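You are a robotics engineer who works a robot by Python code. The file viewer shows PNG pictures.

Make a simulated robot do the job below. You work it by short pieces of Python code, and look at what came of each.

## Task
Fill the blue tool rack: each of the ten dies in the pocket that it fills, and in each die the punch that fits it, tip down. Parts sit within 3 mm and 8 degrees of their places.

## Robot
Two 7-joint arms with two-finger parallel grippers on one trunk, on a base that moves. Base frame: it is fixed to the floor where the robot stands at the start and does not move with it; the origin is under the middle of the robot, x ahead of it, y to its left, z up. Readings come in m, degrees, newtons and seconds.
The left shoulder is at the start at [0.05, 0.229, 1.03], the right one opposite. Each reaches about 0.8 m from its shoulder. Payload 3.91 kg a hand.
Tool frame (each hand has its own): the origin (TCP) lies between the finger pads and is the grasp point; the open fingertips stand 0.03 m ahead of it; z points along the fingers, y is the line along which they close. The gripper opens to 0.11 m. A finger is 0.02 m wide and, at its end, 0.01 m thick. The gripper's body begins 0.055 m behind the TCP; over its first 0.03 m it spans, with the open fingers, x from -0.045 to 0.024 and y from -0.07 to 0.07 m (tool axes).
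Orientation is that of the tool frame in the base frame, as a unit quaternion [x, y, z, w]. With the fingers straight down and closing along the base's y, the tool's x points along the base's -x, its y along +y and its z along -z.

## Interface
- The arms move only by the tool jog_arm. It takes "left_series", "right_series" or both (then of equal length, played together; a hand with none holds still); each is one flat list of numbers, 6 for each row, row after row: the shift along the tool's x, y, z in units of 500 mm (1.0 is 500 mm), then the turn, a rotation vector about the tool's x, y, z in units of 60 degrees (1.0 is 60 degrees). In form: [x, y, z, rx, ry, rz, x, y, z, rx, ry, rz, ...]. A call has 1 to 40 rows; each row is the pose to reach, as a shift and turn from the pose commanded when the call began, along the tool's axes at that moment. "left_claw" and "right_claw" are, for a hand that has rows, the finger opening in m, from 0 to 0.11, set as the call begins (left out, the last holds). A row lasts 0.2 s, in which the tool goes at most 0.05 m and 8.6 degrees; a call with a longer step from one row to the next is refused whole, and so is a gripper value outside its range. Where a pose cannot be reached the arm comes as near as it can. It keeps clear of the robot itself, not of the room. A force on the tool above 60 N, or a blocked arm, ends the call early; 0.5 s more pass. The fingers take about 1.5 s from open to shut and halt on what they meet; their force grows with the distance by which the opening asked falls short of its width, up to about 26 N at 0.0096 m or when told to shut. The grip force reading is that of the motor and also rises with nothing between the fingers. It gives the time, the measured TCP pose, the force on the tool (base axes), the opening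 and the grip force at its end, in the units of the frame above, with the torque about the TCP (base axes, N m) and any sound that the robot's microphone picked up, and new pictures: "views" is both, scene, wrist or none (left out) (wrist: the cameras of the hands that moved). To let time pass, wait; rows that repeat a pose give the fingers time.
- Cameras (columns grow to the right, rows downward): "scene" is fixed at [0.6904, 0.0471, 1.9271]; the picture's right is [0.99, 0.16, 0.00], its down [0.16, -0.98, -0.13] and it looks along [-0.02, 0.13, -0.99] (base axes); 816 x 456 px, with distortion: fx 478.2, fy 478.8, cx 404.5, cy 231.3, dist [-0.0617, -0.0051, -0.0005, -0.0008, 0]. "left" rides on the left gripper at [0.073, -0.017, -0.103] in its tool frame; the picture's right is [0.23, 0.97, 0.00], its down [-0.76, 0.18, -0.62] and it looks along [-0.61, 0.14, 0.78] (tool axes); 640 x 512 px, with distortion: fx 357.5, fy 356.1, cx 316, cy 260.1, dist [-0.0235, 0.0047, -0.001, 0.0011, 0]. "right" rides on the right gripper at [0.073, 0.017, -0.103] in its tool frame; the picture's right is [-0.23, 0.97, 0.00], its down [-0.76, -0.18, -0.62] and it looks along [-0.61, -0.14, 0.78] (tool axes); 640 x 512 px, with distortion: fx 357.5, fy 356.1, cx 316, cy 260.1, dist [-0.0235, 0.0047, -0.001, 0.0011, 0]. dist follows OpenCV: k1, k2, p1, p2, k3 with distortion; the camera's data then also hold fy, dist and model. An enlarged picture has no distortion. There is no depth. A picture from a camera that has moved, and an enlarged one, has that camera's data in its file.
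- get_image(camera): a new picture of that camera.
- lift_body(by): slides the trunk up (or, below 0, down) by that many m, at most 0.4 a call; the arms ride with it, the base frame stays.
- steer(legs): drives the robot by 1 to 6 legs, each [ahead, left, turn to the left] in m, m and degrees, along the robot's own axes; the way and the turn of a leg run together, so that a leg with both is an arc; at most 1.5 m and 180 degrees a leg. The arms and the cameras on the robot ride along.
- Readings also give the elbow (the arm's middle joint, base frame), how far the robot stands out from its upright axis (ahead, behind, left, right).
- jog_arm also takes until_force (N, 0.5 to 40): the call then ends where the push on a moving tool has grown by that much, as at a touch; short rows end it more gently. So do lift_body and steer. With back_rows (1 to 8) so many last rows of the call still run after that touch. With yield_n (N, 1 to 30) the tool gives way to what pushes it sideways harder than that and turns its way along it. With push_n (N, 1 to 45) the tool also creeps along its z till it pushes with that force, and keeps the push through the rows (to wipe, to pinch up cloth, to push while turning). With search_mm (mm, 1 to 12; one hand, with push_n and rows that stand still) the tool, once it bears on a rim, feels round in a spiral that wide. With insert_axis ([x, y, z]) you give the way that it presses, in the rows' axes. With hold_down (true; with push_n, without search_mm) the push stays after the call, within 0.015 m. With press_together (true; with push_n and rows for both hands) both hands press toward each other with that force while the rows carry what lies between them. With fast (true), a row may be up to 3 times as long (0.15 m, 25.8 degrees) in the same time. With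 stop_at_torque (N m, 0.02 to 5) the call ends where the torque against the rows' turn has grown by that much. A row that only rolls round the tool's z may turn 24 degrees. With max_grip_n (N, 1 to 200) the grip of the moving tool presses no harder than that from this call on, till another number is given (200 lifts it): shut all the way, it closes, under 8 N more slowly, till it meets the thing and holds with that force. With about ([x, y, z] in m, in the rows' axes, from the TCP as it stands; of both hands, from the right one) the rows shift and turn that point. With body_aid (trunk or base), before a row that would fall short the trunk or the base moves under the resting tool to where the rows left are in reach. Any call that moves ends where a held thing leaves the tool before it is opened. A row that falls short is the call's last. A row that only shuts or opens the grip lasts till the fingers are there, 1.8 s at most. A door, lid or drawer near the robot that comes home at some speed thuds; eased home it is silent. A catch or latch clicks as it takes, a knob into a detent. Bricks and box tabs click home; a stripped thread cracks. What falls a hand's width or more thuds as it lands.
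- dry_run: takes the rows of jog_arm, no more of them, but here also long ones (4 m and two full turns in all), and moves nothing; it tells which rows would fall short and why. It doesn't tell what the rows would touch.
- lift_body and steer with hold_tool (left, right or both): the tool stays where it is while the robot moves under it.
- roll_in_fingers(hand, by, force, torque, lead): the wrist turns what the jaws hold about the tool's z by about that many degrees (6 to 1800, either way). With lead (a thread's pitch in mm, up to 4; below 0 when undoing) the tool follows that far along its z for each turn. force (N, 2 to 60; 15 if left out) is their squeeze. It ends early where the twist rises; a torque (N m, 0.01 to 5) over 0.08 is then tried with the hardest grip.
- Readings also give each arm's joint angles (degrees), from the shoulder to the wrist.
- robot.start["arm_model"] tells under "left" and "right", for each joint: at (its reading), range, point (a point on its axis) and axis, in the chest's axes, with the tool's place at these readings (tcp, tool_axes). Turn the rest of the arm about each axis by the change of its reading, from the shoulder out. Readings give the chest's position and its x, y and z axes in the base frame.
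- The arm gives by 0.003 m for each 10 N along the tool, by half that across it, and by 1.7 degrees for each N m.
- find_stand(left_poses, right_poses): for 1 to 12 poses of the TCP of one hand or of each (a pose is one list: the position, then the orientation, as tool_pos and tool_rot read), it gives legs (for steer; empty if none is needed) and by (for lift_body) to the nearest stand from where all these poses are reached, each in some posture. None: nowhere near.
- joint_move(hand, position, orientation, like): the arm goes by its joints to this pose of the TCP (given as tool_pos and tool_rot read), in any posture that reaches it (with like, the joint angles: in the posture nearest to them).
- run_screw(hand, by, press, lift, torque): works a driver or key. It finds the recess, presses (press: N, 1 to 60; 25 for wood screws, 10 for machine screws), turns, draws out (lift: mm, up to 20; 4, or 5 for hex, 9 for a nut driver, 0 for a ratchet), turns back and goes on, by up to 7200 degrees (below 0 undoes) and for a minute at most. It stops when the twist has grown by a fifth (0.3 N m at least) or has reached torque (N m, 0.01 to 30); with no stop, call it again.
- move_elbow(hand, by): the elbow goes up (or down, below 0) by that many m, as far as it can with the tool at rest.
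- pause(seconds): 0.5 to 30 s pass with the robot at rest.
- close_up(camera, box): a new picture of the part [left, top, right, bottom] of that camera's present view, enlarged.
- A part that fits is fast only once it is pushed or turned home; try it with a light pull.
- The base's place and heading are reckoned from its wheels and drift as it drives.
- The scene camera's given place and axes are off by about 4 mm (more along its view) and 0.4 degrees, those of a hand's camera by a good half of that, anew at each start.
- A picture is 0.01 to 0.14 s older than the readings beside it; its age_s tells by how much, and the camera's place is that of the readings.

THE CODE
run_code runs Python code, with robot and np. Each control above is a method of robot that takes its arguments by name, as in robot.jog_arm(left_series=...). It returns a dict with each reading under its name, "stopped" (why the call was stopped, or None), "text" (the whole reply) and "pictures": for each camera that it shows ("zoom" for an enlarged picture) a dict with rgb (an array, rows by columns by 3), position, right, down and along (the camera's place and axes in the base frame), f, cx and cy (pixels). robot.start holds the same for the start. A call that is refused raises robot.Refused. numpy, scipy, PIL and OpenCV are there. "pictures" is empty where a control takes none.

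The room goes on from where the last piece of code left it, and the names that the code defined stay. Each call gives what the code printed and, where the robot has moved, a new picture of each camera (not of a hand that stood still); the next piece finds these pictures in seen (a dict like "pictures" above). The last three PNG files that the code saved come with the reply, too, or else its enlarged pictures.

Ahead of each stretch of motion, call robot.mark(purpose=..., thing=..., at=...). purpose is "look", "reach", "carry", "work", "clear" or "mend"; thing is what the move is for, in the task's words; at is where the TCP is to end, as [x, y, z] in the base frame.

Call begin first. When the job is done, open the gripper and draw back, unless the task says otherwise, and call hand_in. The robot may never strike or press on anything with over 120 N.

Request:
begin()

```text
The code runs in /workdir/runs/start0.
t: 0.0
left_tool_pos: [0.3319, 0.4067, 1.1291]
left_tool_rot: [-0.001, 1.0, 0.0, 0.0]
left_force: [0.0, -0.9, 0.1]
left_torque: [0.0, 0.01, 0.0]
left_width: 0.11
left_gripper_force: 0.1
left_joint angles: [4.6, 127.6, 18.5, 95.1, 131.3, -105.7, 16.0]
left_elbow: [0.0507, 0.4712, 1.2265]
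right_tool_pos: [0.3513, 0.021, 1.08]
right_tool_rot: [0.001, 1.0, 0.0, 0.0]
right_force: [0.1, 0.3, 0.1]
right_torque: [-0.03, 0.0, -0.03]
right_width: 0.1101
right_gripper_force: 0.0
right_joint angles: [113.7, 9.1, -72.2, 90.4, -64.9, 109.7, -90.5]
right_elbow: [0.3306, -0.2617, 1.1597]
trunk travel left (down, up): [-0.25, 0.253]
robot x, y, heading: [-0.006, -0.0007, -0.0]
stands out: [0.405, 0.295, 0.54, 0.32]
chest position: [-0.0004, 0.0001, 1.0302]
chest axes: [[1.0, 0.0, 0.0], [0.0, 1.0, 0.0], [0.0, 0.0, 1.0]]
at 0 s; pictures: scene, right, left
```

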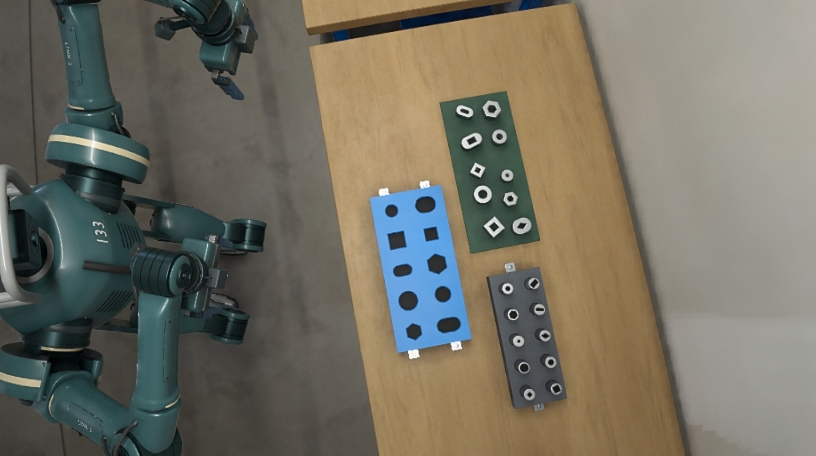

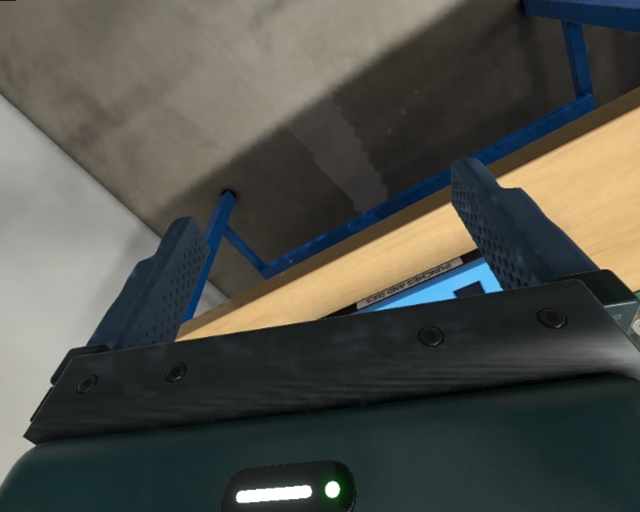

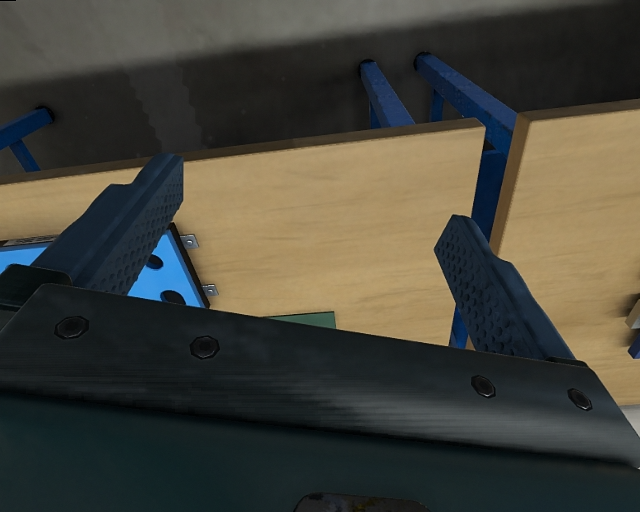

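```python
import numpy as np, cv2, json
from PIL import Image
print(robot.start.keys())
for k,v in robot.start.items():
    if k not in('pictures','text'): print(k, v)
p=robot.start['pictures']['scene']
print({k:v for k,v in p.items() if k!='rgb'})
Z={}
for name,box in dict(rack=[350,170,490,370],dies=[425,85,555,260],punch=[470,255,590,420]).items():
    r=robot.close_up(camera='scene',box=box)
    z=r['pictures']['zoom']; Z[name]=z
    print(name,z['rgb'].shape,{k:v for k,v in z.items() if k!='rgb'})
    Image.fromarray(z['rgb']).save(f'{name}.png')
```

```text
dict_keys(['stopped', 'text', 't', 'left_tool_pos', 'left_tool_rot', 'left_force', 'left_torque', 'left_width', 'left_gripper_force', 'left_joint angles', 'left_elbow', 'right_tool_pos', 'right_tool_rot', 'right_force', 'right_torque', 'right_width', 'right_gripper_force', 'right_joint angles', 'right_elbow', 'trunk travel left (down, up)', 'robot x, y, heading', 'stands out', 'chest position', 'chest axes', 'pictures', 'arm_model'])
stopped None
t 0.0
left_tool_pos [0.3319, 0.4067, 1.1291]
left_tool_rot [-0.001, 1.0, 0.0, 0.0]
left_force [0.0, -0.9, 0.1]
left_torque [0.0, 0.01, 0.0]
left_width 0.11
left_gripper_force 0.1
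left_joint angles [4.6, 127.6, 18.5, 95.1, 131.3, -105.7, 16.0]
left_elbow [0.0507, 0.4712, 1.2265]
right_tool_pos [0.3513, 0.021, 1.08]
right_tool_rot [0.001, 1.0, 0.0, 0.0]
right_force [0.1, 0.3, 0.1]
right_torque [-0.03, 0.0, -0.03]
right_width 0.1101
right_gripper_force 0.0
right_joint angles [113.7, 9.1, -72.2, 90.4, -64.9, 109.7, -90.5]
right_elbow [0.3306, -0.2617, 1.1597]
trunk travel left (down, up) [-0.25, 0.253]
robot x, y, heading [-0.006, -0.0007, -0.0]
stands out [0.405, 0.295, 0.54, 0.32]
chest position [-0.0004, 0.0001, 1.0302]
chest axes [[1.0, 0.0, 0.0], [0.0, 1.0, 0.0], [0.0, 0.0, 1.0]]
arm_model {'left': {'at': [4.56, 127.61, 18.52, 95.09, 131.31, -105.68, 15.96], 'range': [[-66.0, 170.0], [-23.0, 147.0], [-147.0, 147.0], [2.0, 144.0], [-164.0, 164.0], [-115.0, 115.0], [-172.0, 172.0]], 'point': [[0.05, 0.1646, 0.0], [0.05, 0.229, 0.0], [0.0455, 0.3027, 0.0566], [0.0535, 0.4707, 0.1951], [0.143, 0.4608, 0.2338], [0.3319, 0.4071, 0.2891], [0.3319, 0.4071, 0.2341]], 'axis': [[0.0, -1.0, 0.0], [0.9968, 0.0, 0.0795], [0.0485, -0.7921, -0.6084], [0.3763, 0.5787, -0.7235], [-0.9259, 0.2634, -0.2709], [-0.2738, -0.9618, 0.0006], [-0.0005, 0.0008, 1.0]], 'slides': [False, False, False, False, False, False, False], 'tcp': [0.332, 0.407, 0.0991], 'tool_axes': [[-1.0, -0.0012, -0.0005], [-0.0012, 1.0, -0.0008], [0.0005, -0.0008, -1.0]]}, 'right': {'at': [113.7, 9.12, -72.24, 90.35, -64.9, 109.72, -90.55], 'range': [[-66.0, 170.0], [-23.0, 147.0], [-147.0, 147.0], [2.0, 144.0], [-164.0, 164.0], [-115.0, 115.0], [-172.0, 172.0]], 'point': [[0.05, -0.1646, 0.0], [0.05, -0.229, 0.0], [0.1341, -0.2437, 0.0369], [0.3306, -0.2593, 0.1298], [0.3496, -0.172, 0.1702], [0.3517, 0.02, 0.239], [0.3517, 0.02, 0.184]], 'axis': [[0.0, -1.0, 0.0], [0.4019, 0.0, -0.9157], [0.9041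, -0.1585, 0.3968], [-0.427, -0.3011, 0.8526], [0.0102, 0.9413, 0.3375], [-0.9999, 0.0106, 0.0005], [-0.0005, 0.0, -1.0]], 'slides': [False, False, False, False, False, False, False], 'tcp': [0.3516, 0.02, 0.049], 'tool_axes': [[-1.0, 0.0011, 0.0005], [0.0011, 1.0, 0.0], [-0.0005, 0.0, -1.0]]}}
{'position': array([0.6904, 0.0471, 1.9271]), 'right': array([0.9867, 0.1625, 0.    ]), 'down': array([ 0.1612, -0.9785, -0.1289]), 'along': array([-0.0209,  0.1272, -0.9917]), 'f': 478.2, 'cx': 404.5, 'cy': 231.3, 'fy': 478.8, 'dist': array([-0.0617, -0.0051, -0.0005, -0.0008,  0.    ]), 'model': 'radial', 'age_s': 0.107}
rack (453, 816, 3) {'position': array([0.6904, 0.0471, 1.9271]), 'right': array([0.9867, 0.1625, 0.    ]), 'down': array([ 0.1612, -0.9785, -0.1289]), 'along': array([-0.0209,  0.1272, -0.9917]), 'f': 1076.5, 'cx': 372.5, 'cy': 138.2, 'age_s': 0.107}
dies (453, 816, 3) {'position': array([0.6904, 0.0471, 1.9271]), 'right': array([0.9867, 0.1625, 0.    ]), 'down': array([ 0.1612, -0.9785, -0.1289]), 'along': array([-0.0209,  0.1272, -0.9917]), 'f': 1224.6, 'cx': 186.5, 'cy': 378.7, 'age_s': 0.107}
punch (453, 816, 3) {'position': array([0.6904, 0.0471, 1.9271]), 'right': array([0.9867, 0.1625, 0.    ]), 'down': array([ 0.1612, -0.9785, -0.1289]), 'along': array([-0.0209,  0.1272, -0.9917]), 'f': 1281.3, 'cx': 65.9, 'cy': -63.5, 'age_s': 0.107}
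at 0 s; pictures: rack.png, dies.png, punch.png
```

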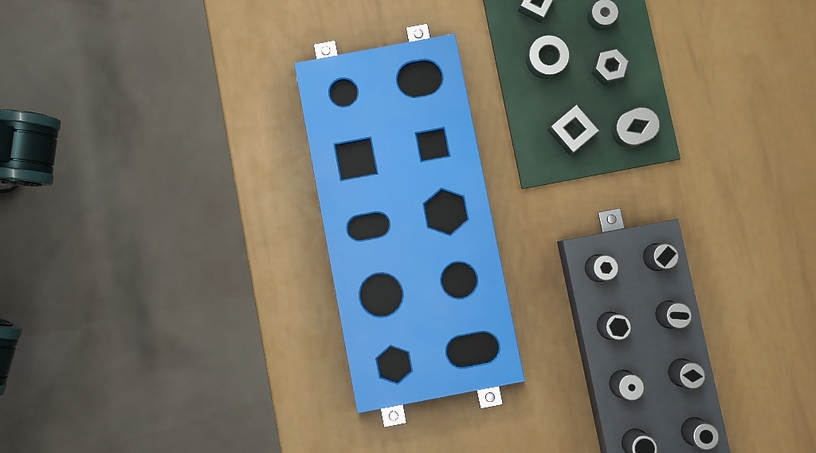

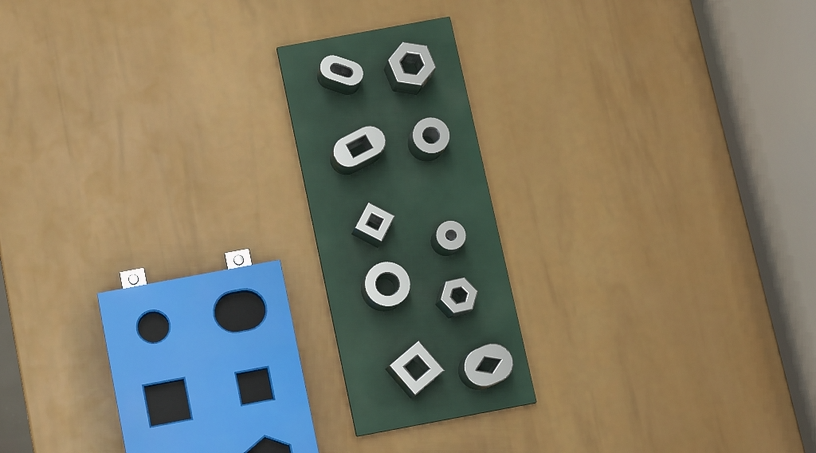

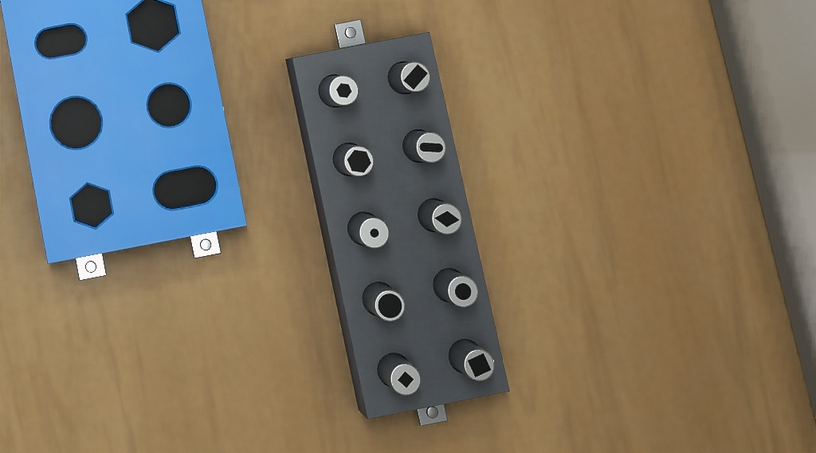

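```python
def cu(cam,box,name=None):
    r=robot.close_up(camera=cam,box=box)
    z=r['pictures']['zoom']
    if name: Image.fromarray(z['rgb']).save(name+'.png')
    return z
Z['p1']=cu('scene',[455,265,591,341],'p1')
Z['p2']=cu('scene',[465,330,601,406],'p2')
Z['d1']=cu('scene',[420,88,556,164],'d1')
print(Z['p1']['f'])
```

```text
2790.7
at 0 s; pictures: p1.png, p2.png, d1.png
```

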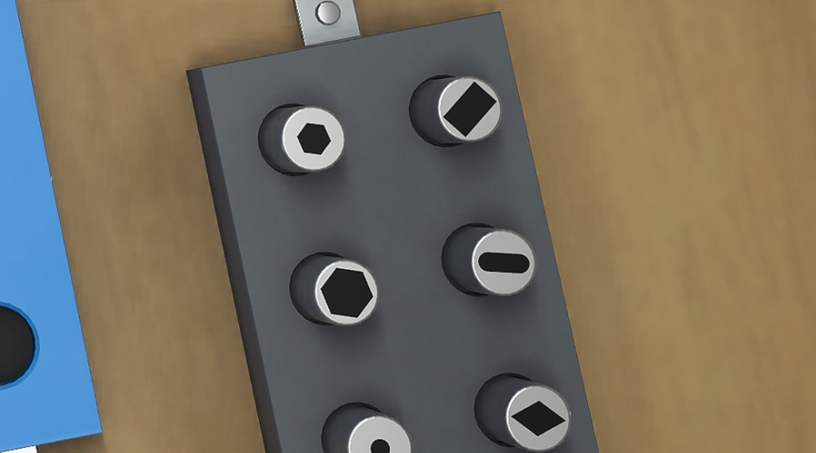

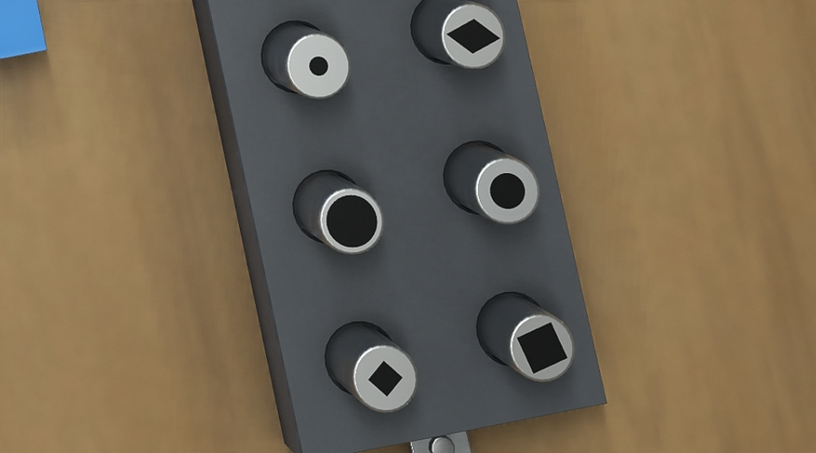

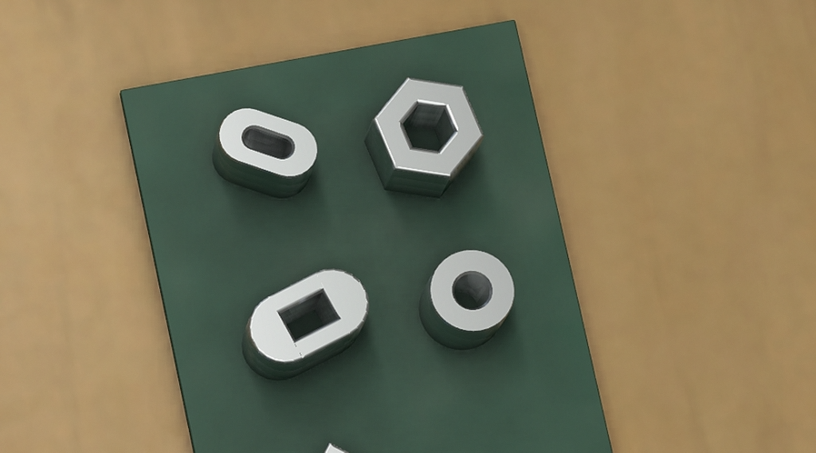

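```python
Z['d2']=cu('scene',[425,140,561,216],'d2')
Z['d3']=cu('scene',[435,178,571,254],'d3')
Z['r1']=cu('scene',[350,178,486,254],'r1')
Z['r2']=cu('scene',[355,240,491,316])
Z['r3']=cu('scene',[365,288,501,364])
```

```text
at 0 s; pictures: d2.png, d3.png, r1.png
```

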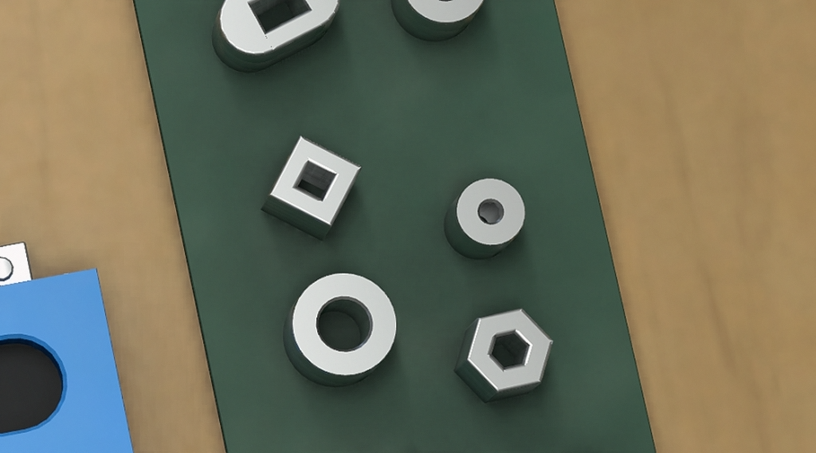

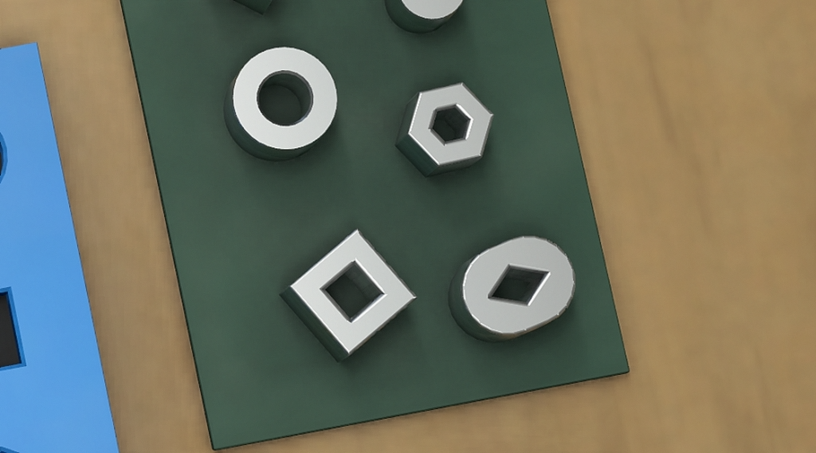

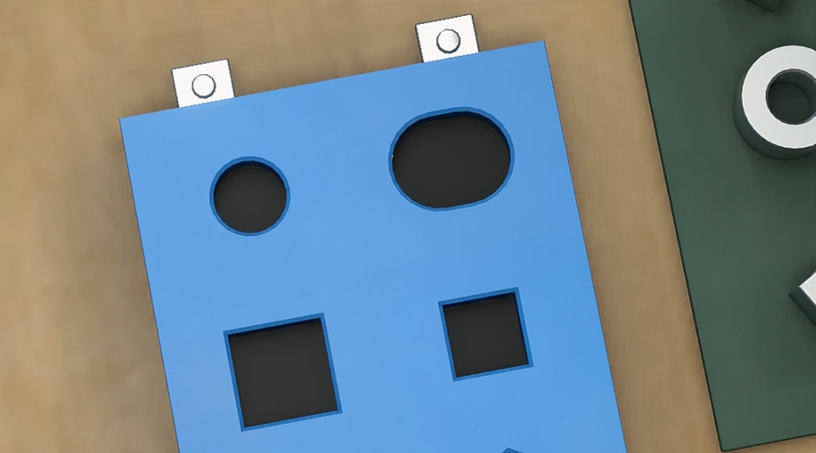

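```python
Image.fromarray(Z['r2']['rgb']).save('r2.png');Image.fromarray(Z['r3']['rgb']).save('r3.png')
Z['L1']=cu('left',[120,200,360,392],'L1')
```

```text
at 0 s; pictures: r2.png, r3.png, L1.png
```

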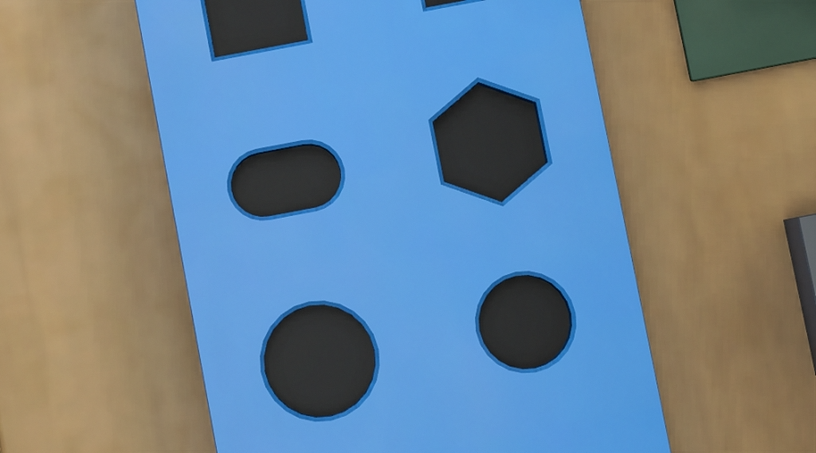

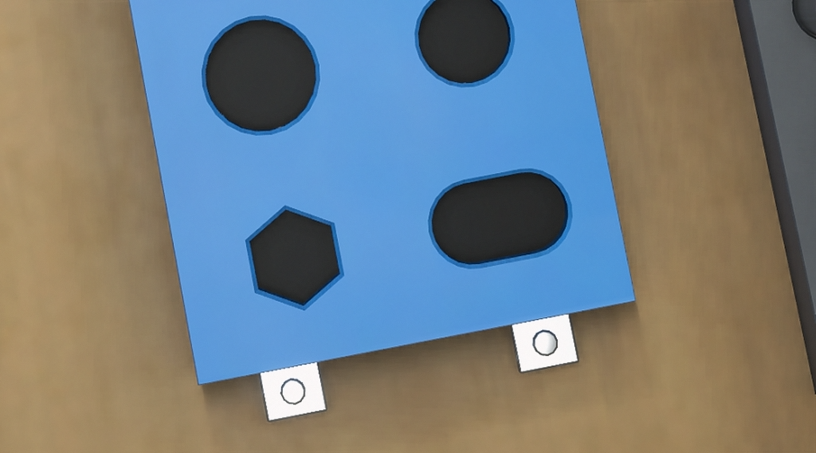

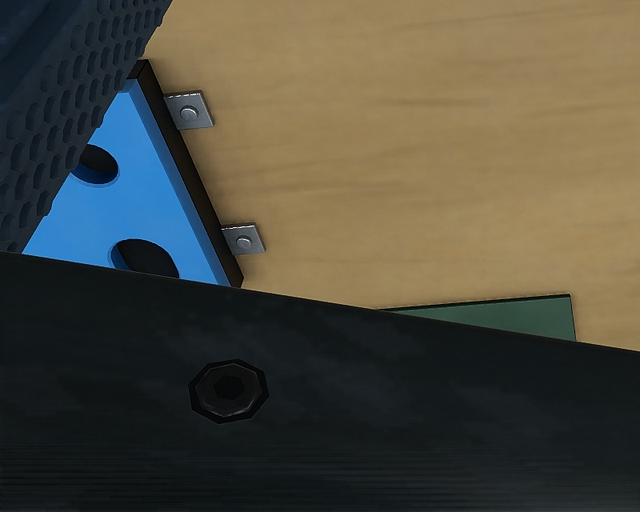

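```python
from scipy.spatial.transform import Rotation as Rot
def camR(p): return np.array([p['right'],p['down'],p['along']],float).T
def ray(p,uv):
    uv=np.asarray(uv,float).reshape(-1,2)
    fy=p.get('fy',p['f'])
    if 'dist' in p and p['dist'] is not None:
        K=np.array([[p['f'],0,p['cx']],[0,fy,p['cy']],[0,0,1]])
        n=cv2.undistortPoints(uv.reshape(-1,1,2),K,np.array(p['dist'],float)).reshape(-1,2)
    else:
        n=np.c_[(uv[:,0]-p['cx'])/p['f'],(uv[:,1]-p['cy'])/fy]
    d=np.c_[n,np.ones(len(n))]@camR(p).T
    return d/np.linalg.norm(d,axis=1,keepdims=True)
def onz(p,uv,z):
    d=ray(p,uv); o=np.array(p['position'],float)
    return o+d*((z-o[2])/d[:,2])[:,None]
def proj(p,X):
    X=np.asarray(X,float).reshape(-1,3)
    c=(X-np.array(p['position']))@camR(p)
    n=c[:,:2]/c[:,2:3]
    if 'dist' in p and p['dist'] is not None:
        k1,k2,p1,p2,k3=p['dist']; x,y=n.T; r2=x*x+y*y; k=1+k1*r2+k2*r2**2+k3*r2**3
        n=np.c_[x*k+2*p1*x*y+p2*(r2+2*x*x), y*k+p1*(r2+2*y*y)+2*p2*x*y]
    return np.c_[n[:,0]*p['f']+p['cx'],n[:,1]*p.get('fy',p['f'])+p['cy']]
def tri(*obs):
    A=np.zeros((3,3));b=np.zeros(3)
    for p,uv in obs:
        d=ray(p,uv)[0];M=np.eye(3)-np.outer(d,d);A+=M;b+=M@np.array(p['position'])
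    X=np.linalg.solve(A,b)
    res=[np.linalg.norm(np.cross(X-np.array(p['position']),ray(p,uv)[0])) for p,uv in obs]
    return X,np.round(res,4)
np.set_printoptions(precision=4,suppress=True,linewidth=150)
print('mat',tri((Z['d1'],(121,91)),(Z['L1'],(571,296))))
print('tab',tri((Z['r1'],(203,85)),(Z['L1'],(189,113))))
print('tab',tri((Z['r1'],(448,40)),(Z['L1'],(244,241))))
print('rack',tri((Z['r1'],(120,119)),(Z['L1'],(129,80))))
print('pocket',tri((Z['r1'],(250,196)),(Z['L1'],(94,165))))
S=robot.start['pictures']
print('table corner',tri((S['scene'],(311,47)),(S['left'],(486,126))))
Z['R1']=cu('right',[320,220,520,380],'R1')
Z['L2']=cu('left',[0,200,160,328],'L2')
```

```text
mat (array([0.7005, 0.5242, 0.7995]), array([0.0012, 0.0012]))
tab (array([0.6021, 0.2762, 0.8035]), array([0., 0.]))
tab (array([0.6965, 0.3108, 0.8026]), array([0.0002, 0.0002]))
rack (array([0.5728, 0.2519, 0.8231]), array([0.0017, 0.0017]))
pocket (array([0.6301, 0.2312, 0.8283]), array([0.0008, 0.0008]))
table corner (array([0.3511, 0.6274, 0.7809]), array([0.0008, 0.0008]))
at 0 s; pictures: R1.png, L2.png
```

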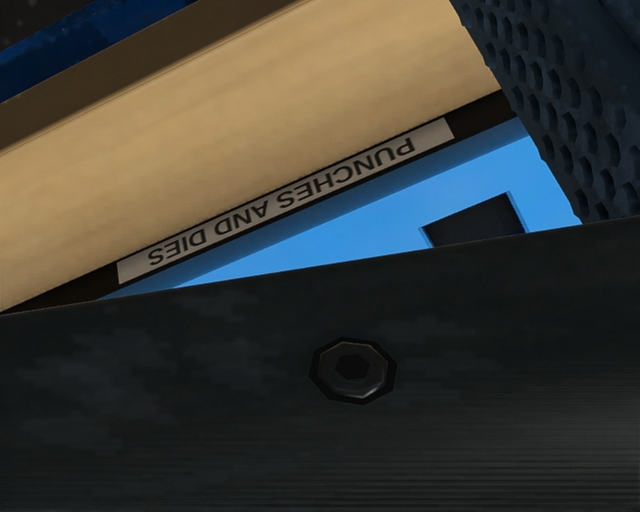

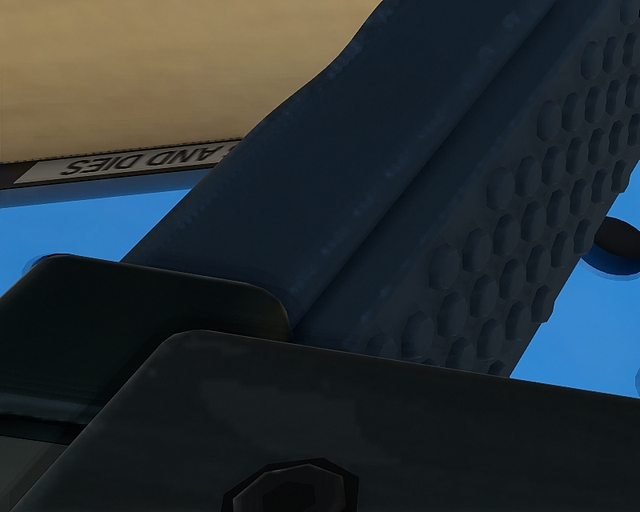

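```python
def height(p,top,bot,z0):
    B=onz(p,bot,z0)[0]
    best=min((np.linalg.norm(proj(p,B+[0,0,h])[0]-top),h) for h in np.arange(0,0.12,0.0002))
    return B,best
print(height(Z['d1'],(393,169),(385,190),0.80))
print(height(Z['d1'],(451,175),(441,197),0.80))
print(height(Z['d2'],(271,195),(262,210),0.80))
print(height(Z['d2'],(331,225),(323,240),0.80))
print('stand',height(Z['p1'],(202,68),(186,71),0.80))
print('punch',height(Z['p2'],(385,378),(360,356),0.83))
print('punch',height(Z['p2'],(541,347),(511,327),0.83))
print('punch',height(Z['p1'],(469,109),(445,110),0.83))
def ortho(pics,z,x0,x1,y0,y1,res=0.0004):
    # picture: right = +x, up = +y
    xs=np.arange(x0,x1,res);ys=np.arange(y1,y0,-res)
    X,Y=np.meshgrid(xs,ys);P=np.c_[X.ravel(),Y.ravel(),np.full(X.size,z)]
    out=np.zeros(X.shape+(3,),np.uint8)
    for p in pics:
        uv=proj(p,P).astype(np.float32).reshape(X.shape+(2,))
        im=cv2.remap(p['rgb'],uv[...,0],uv[...,1],cv2.INTER_CUBIC)
        h,w=p['rgb'].shape[:2]
        m=(uv[...,0]>1)&(uv[...,0]<w-2)&(uv[...,1]>1)&(uv[...,1]<h-2)
        out[m]=im[m]
    return out
o=ortho([S['scene']]+[Z[k] for k in('r1','r2','r3','d1','d2','d3','p1','p2')],0.826,0.5,1.1,-0.25,0.6,0.0008)
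Image.fromarray(o).save('o.png')
```

```text
(array([0.8165, 0.4977, 0.8   ]), (np.float64(1.6029553890641492), np.float64(0.023200000000000002)))
(array([0.8401, 0.4985, 0.8   ]), (np.float64(1.3453258586767631), np.float64(0.0246)))
(array([0.7981, 0.3525, 0.8   ]), (np.float64(0.6549691573633558), np.float64(0.025)))
(array([0.8245, 0.3441, 0.8   ]), (np.float64(1.656753904297339), np.float64(0.024)))
stand (array([0.8739, 0.1158, 0.8   ]), (np.float64(0.16219138274949002), np.float64(0.0364)))
punch (array([ 0.9935, -0.124 ,  0.83  ]), (np.float64(1.415464063403121), np.float64(0.038)))
punch (array([ 1.05  , -0.1036,  0.83  ]), (np.float64(0.9091031438197302), np.float64(0.037000000000000005)))
punch (array([0.9711, 0.1154, 0.83  ]), (np.float64(0.8113991218296589), np.float64(0.0346)))
at 0 s; pictures: o.png
```

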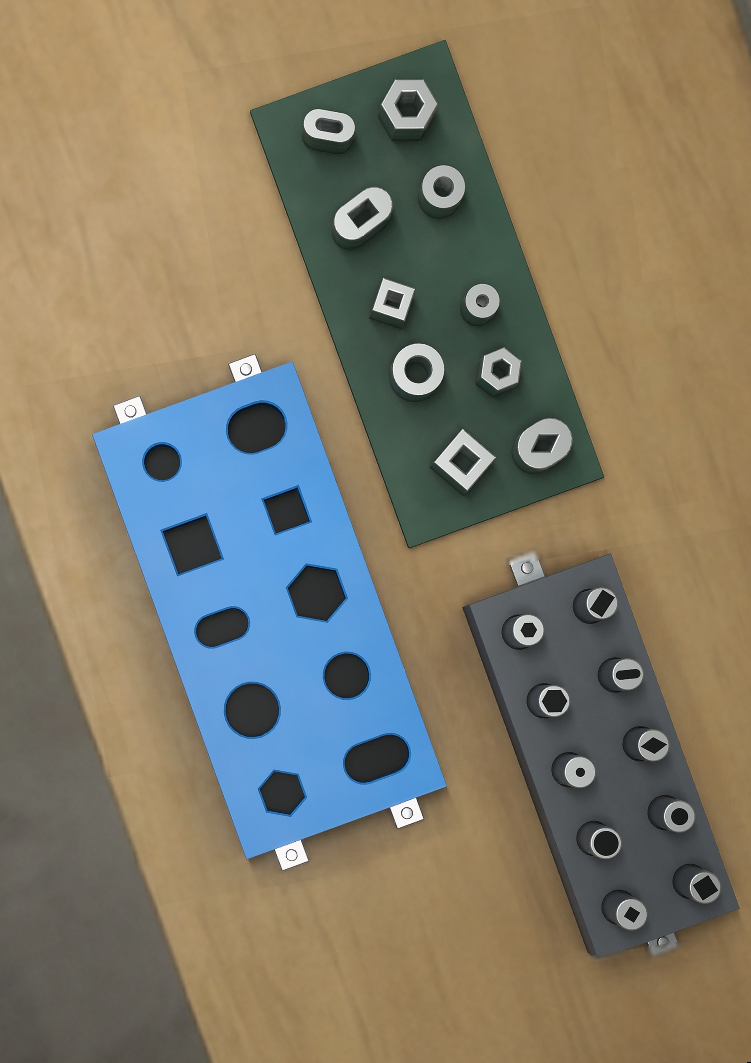

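```python
lib = r'''
import numpy as np, cv2
from scipy.optimize import least_squares
from scipy.ndimage import map_coordinates, gaussian_filter
def outline(kind,s,n=72,trim=0.15):
    """points and outward normals in the shape's own frame"""
    if kind=='circ':
        a=np.arange(n)*2*np.pi/n; N=np.c_[np.cos(a),np.sin(a)]; return N*s[0]/2,N
    if kind=='stad':
        L,W=s; r=W/2; h=(L-W)/2; m=n//3; k=n//6
        a=(np.arange(m)+.5)/m*np.pi-np.pi/2; N=np.c_[np.cos(a),np.sin(a)]; P=N*r+[h,0]
        t=((np.arange(k)+.5)/k*2-1)*h; P2=np.c_[-t,np.full(k,r)]; N2=np.tile([0,1.],(k,1))
        return np.r_[P,P2,-P,-P2],np.r_[N,N2,-N,-N2]
    V=verts(kind,s); k=n//len(V); P=[];N=[]
    for i in range(len(V)):
        a,b=V[i],V[(i+1)%len(V)]; t=np.linspace(trim,1-trim,k)[:,None]; d=(b-a)/np.linalg.norm(b-a)
        P.append(a+t*(b-a)); N.append(np.tile([d[1],-d[0]],(k,1)))
    return np.vstack(P),np.vstack(N)
def verts(kind,s):
    if kind=='hex':  # across flats, flats' normals at 0,60..
        a=np.radians(30+60*np.arange(6)); return np.c_[np.cos(a),np.sin(a)]*s[0]/np.sqrt(3)
    if kind=='sq': return np.array([[1,1],[-1,1],[-1,-1],[1,-1]])*s[0]/2
    if kind=='rect': return np.array([[1,1],[-1,1],[-1,-1],[1,-1]])*np.array(s)/2
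    if kind=='dia': return np.array([[1,0],[0,1],[-1,0],[0,-1]])*np.array(s)/2
def R2(d):
    a=np.radians(d); return np.array([[np.cos(a),-np.sin(a)],[np.sin(a),np.cos(a)]])
def chan(p,ch):
    key='_'+ch
    if key not in p:
        im=p['rgb'].astype(float)
        g={'g':im.mean(2),'b':im[...,2],'r':im[...,0],'br':im[...,2]-im[...,0]}[ch]
        p[key]=gaussian_filter(g,0.7)
    return p[key]
def edges(p,P3,N3,rng,pol,ch='g',minG=2.0):
    """search along normals for the strongest step (pol=+1: brighter outward). returns uv, ok, strength"""
    g=chan(p,ch); h,w=g.shape
    a=proj(p,P3); b=proj(p,P3+N3*0.001); d=(b-a); sc=np.linalg.norm(d,axis=1); d/=sc[:,None]
    uv=a.copy(); ok=np.zeros(len(a),bool); st=np.zeros(len(a))
    for i in range(len(a)):
        r=max(rng*1000*sc[i],1.5); t=np.arange(-r-1,r+1.01,0.25); q=a[i]+t[:,None]*d[i]
        if q[:,0].min()<2 or q[:,1].min()<2 or q[:,0].max()>w-3 or q[:,1].max()>h-3: continue
        v=map_coordinates(g,[q[:,1],q[:,0]],order=1); gr=(v[4:]-v[:-4]); gr=np.abs(gr) if pol==0 else gr*pol; tt=t[2:-2]
        j=int(np.argmax(gr))
        if j==0 or j==len(gr)-1 or gr[j]<minG: continue
        lo=j
        while lo>0 and gr[lo-1]>0.6*gr[j]: lo-=1
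        hi=j
        while hi<len(gr)-1 and gr[hi+1]>0.6*gr[j]: hi+=1
        wt=gr[lo:hi+1]-0.6*gr[j]
        uv[i]=a[i]+d[i]*(wt@tt[lo:hi+1])/wt.sum(); ok[i]=True; st[i]=gr[j]
    return uv,ok,st
def place(kind,s,x,y,th,z,n=72):
    P,N=outline(kind,s,n); R=R2(th)
    return np.c_[P@R.T+[x,y],np.full(len(P),z)],np.c_[N@R.T,np.zeros(len(P))]
def fit(p,kind,s,x,y,th,z,pol,ch='g',rngs=(0.003,0.0015,0.001),free=True,mask=None,minG=2.0):
    s=list(s); q=np.array([x,y,th]+s,float)
    for rng in rngs:
        P,N=place(kind,q[3:],*q[:3],z); uv,ok,st=edges(p,P,N,rng,pol,ch,minG)
        if mask is not None: ok&=mask(P,N,uv)
        if ok.sum()<8: return None
        X=onz(p,uv,z); q0=q.copy()
        def res(v):
            qq=q0.copy(); qq[:len(v)]+=v*np.array([1e-3,1e-3,1]+[1e-3]*len(s))[:len(v)]
            P,N=place(kind,qq[3:],*qq[:3],z)
            return np.r_[((X-P)*N).sum(1)[ok]*1000,v*0.01, v[2]*(10 if kind=='circ' else 0)]
        r=least_squares(res,np.zeros(3+(len(s) if free else 0)),loss='cauchy',f_scale=0.25)
        q=q0.copy(); q[:len(r.x)]+=r.x*np.array([1e-3,1e-3,1]+[1e-3]*len(s))[:len(r.x)]
    e=np.abs(r.fun[:ok.sum()])
    return dict(x=q[0],y=q[1],th=q[2],s=q[3:],z=z,kind=kind,n=int((e<0.4).sum()),med=float(np.median(e)),uv=uv[ok])
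def show(f): return 'None' if f is None else "%.4f %.4f th %.1f s %s n %d med %.2f"%(f['x'],f['y'],f['th'],np.round(f['s']*1000,2),f['n'],f['med'])
def draw(p,items,name,scale=1,crop=None):
    im=cv2.resize(np.ascontiguousarray(p['rgb']),None,fx=scale,fy=scale,interpolation=cv2.INTER_CUBIC)
    for P,c in items:
        for u in proj(p,P):
            if np.all(np.abs(u)<5000): cv2.circle(im,tuple(int(round(k)) for k in (u+.5)*scale-.5),1,c,-1)
    if crop: im=im[crop[1]*scale:crop[3]*scale,crop[0]*scale:crop[2]*scale]
    Image.fromarray(im).save(name+'.png')
def pts(f,n=72): return place(f['kind'],f['s'],f['x'],f['y'],f['th'],f['z'],n)[0]
'''
exec(lib)
def o2w(u,v): return 0.5+u*0.0008,0.6-v*0.0008
def bestpic(keys,X):
    def m(k):
        u=proj(Z[k],X)[0]; return min(u[0],816-u[0],u[1],453-u[1])
    return Z[max(keys,key=m)]
POCK0={'cS':('circ',[.029],162,461),'stF':('stad',[.047,.038],256,427),'sqB':('sq',[.037],192,544),'sqS':('sq',[.029],287,510),
'stS':('stad',[.043,.027],222,627),'hxB':('hex',[.041],317,593),'cB':('circ',[.043],252,710),'cM':('circ',[.035],347,676),'hxS':('hex',[.032],282,793),'stL':('stad',[.053,.033],377,758)}
PK={};PKo={}
for k,(kind,s,u,v) in POCK0.items():
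    x,y=o2w(u,v); p=bestpic(['r1','r2','r3'],[x,y,.826])
    f=fit(p,kind,s,x,y,20,0.825,+1,'b'); PK[k]=f
    fo=fit(p,kind,f['s']+0.003,f['x'],f['y'],f['th'],0.826,+1,'r',rngs=(0.001,0.0008)); PKo[k]=fo
    print(k,show(f),'|',show(fo))
DIE0={'stS':('stad',[.041,.025],329,125,-12,'stad',[.022,.010]),'hxB':('hex',[.039],409,104,30,'hex',[.020]),'stL':('stad',[.051,.031],363,213,37,'rect',[.021,.014]),
'cM':('circ',[.034],443,186,0,'circ',[.016]),'sqS':('sq',[.027],394,299,-18,'sq',[.013]),'cS':('circ',[.027],482,300,0,'circ',[.010]),'cB':('circ',[.041],418,369,0,'circ',[.022]),
'hxS':('hex',[.030],501,369,-10,'hex',[.015]),'sqB':('sq',[.035],464,460,47,'sq',[.018]),'stF':('stad',[.045,.036],545,443,35,'dia',[.028,.017])}
DI={};DH={}
for k,(kind,s,u,v,th,hk,hs) in DIE0.items():
    x,y=o2w(u,v); p=bestpic(['d1','d2','d3'],[x,y,.826])
    f=fit(p,kind,s,x,y,th,0.825,-1,'r'); DI[k]=f
    h=fit(p,hk,hs,f['x'],f['y'],f['th'],0.825,+1,'r'); DH[k]=h
    print(k,show(f),'|',show(h))
for k in ('d1','d3'):
    draw(Z[k],[(pts(f),(255,0,0)) for f in list(DI.values())+list(DH.values())],k,2)
draw(Z['r1'],[(pts(f),(255,0,0)) for f in list(PK.values())]+[(pts(f),(255,255,0)) for f in list(PKo.values())],'r1',2)
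```

```text
cS 0.6293 0.2308 th 20.0 s [28.71] n 72 med 0.03 | 0.6293 0.2309 th 20.0 s [31.86] n 72 med 0.04
stF 0.7050 0.2583 th 20.2 s [46.68 36.94] n 72 med 0.03 | 0.7050 0.2584 th 19.9 s [49.87 40.08] n 72 med 0.03
sqB 0.6534 0.1645 th 20.0 s [36.94] n 72 med 0.02 | 0.6534 0.1645 th 19.9 s [40.08] n 72 med 0.02
sqS 0.7291 0.1920 th 20.0 s [28.89] n 72 med 0.01 | 0.7291 0.1920 th 20.0 s [32.03] n 72 med 0.02
stS 0.6775 0.0985 th 20.0 s [42.81 24.84] n 72 med 0.02 | 0.6775 0.0985 th 20.0 s [45.91 27.94] n 72 med 0.02
hxB 0.7531 0.1260 th 19.9 s [40.94] n 72 med 0.02 | 0.7532 0.1260 th 20.0 s [44.08] n 72 med 0.02
cB 0.7015 0.0323 th 20.0 s [42.69] n 72 med 0.06 | 0.7015 0.0322 th 20.0 s [45.85] n 72 med 0.05
cM 0.7772 0.0597 th 20.0 s [35.72] n 72 med 0.04 | 0.7772 0.0597 th 20.0 s [38.83] n 72 med 0.05
hxS 0.7256 -0.0341 th 20.0 s [31.91] n 72 med 0.01 | 0.7256 -0.0342 th 20.0 s [35.03] n 72 med 0.01
stL 0.8012 -0.0066 th 20.0 s [52.8  30.87] n 72 med 0.02 | 0.8013 -0.0066 th 20.0 s [55.91 34.02] n 72 med 0.02
stS 0.7631 0.5003 th -10.3 s [41.14 23.21] n 72 med 0.02 | 0.7631 0.5003 th -10.1 s [22.53 10.57] n 72 med 0.02
hxB 0.8271 0.5175 th 30.3 s [38.8] n 72 med 0.07 | 0.8270 0.5175 th 30.4 s [20.73] n 72 med 0.07
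stL 0.7902 0.4301 th 37.0 s [50.54 28.63] n 72 med 0.06 | 0.7901 0.4302 th 36.8 s [21.27 14.74] n 72 med 0.02
cM 0.8547 0.4514 th 0.0 s [34.21] n 72 med 0.02 | 0.8547 0.4515 th 0.0 s [16.47] n 72 med 0.03
sqS 0.8146 0.3611 th -18.5 s [26.57] n 72 med 0.02 | 0.8144 0.3610 th -18.5 s [12.88] n 72 med 0.05
cS 0.8858 0.3600 th 0.0 s [27.17] n 72 med 0.02 | 0.8858 0.3601 th 0.0 s [10.52] n 72 med 0.02
cB 0.8346 0.3052 th -0.0 s [41.22] n 72 med 0.02 | 0.8346 0.3053 th 0.0 s [22.49] n 72 med 0.02
hxS 0.9005 0.3054 th -7.7 s [29.72] n 72 med 0.04 | 0.9003 0.3053 th -7.7 s [14.8] n 72 med 0.07
sqB 0.8716 0.2327 th 49.3 s [34.62] n 72 med 0.05 | 0.8714 0.2327 th 49.6 s [17.93] n 72 med 0.06
stF 0.9357 0.2460 th 31.5 s [44.63 34.73] n 72 med 0.10 | 0.9354 0.2458 th 31.6 s [27.02 17.16] n 72 med 0.05
at 0 s; pictures: d1.png, d3.png, r1.png
```

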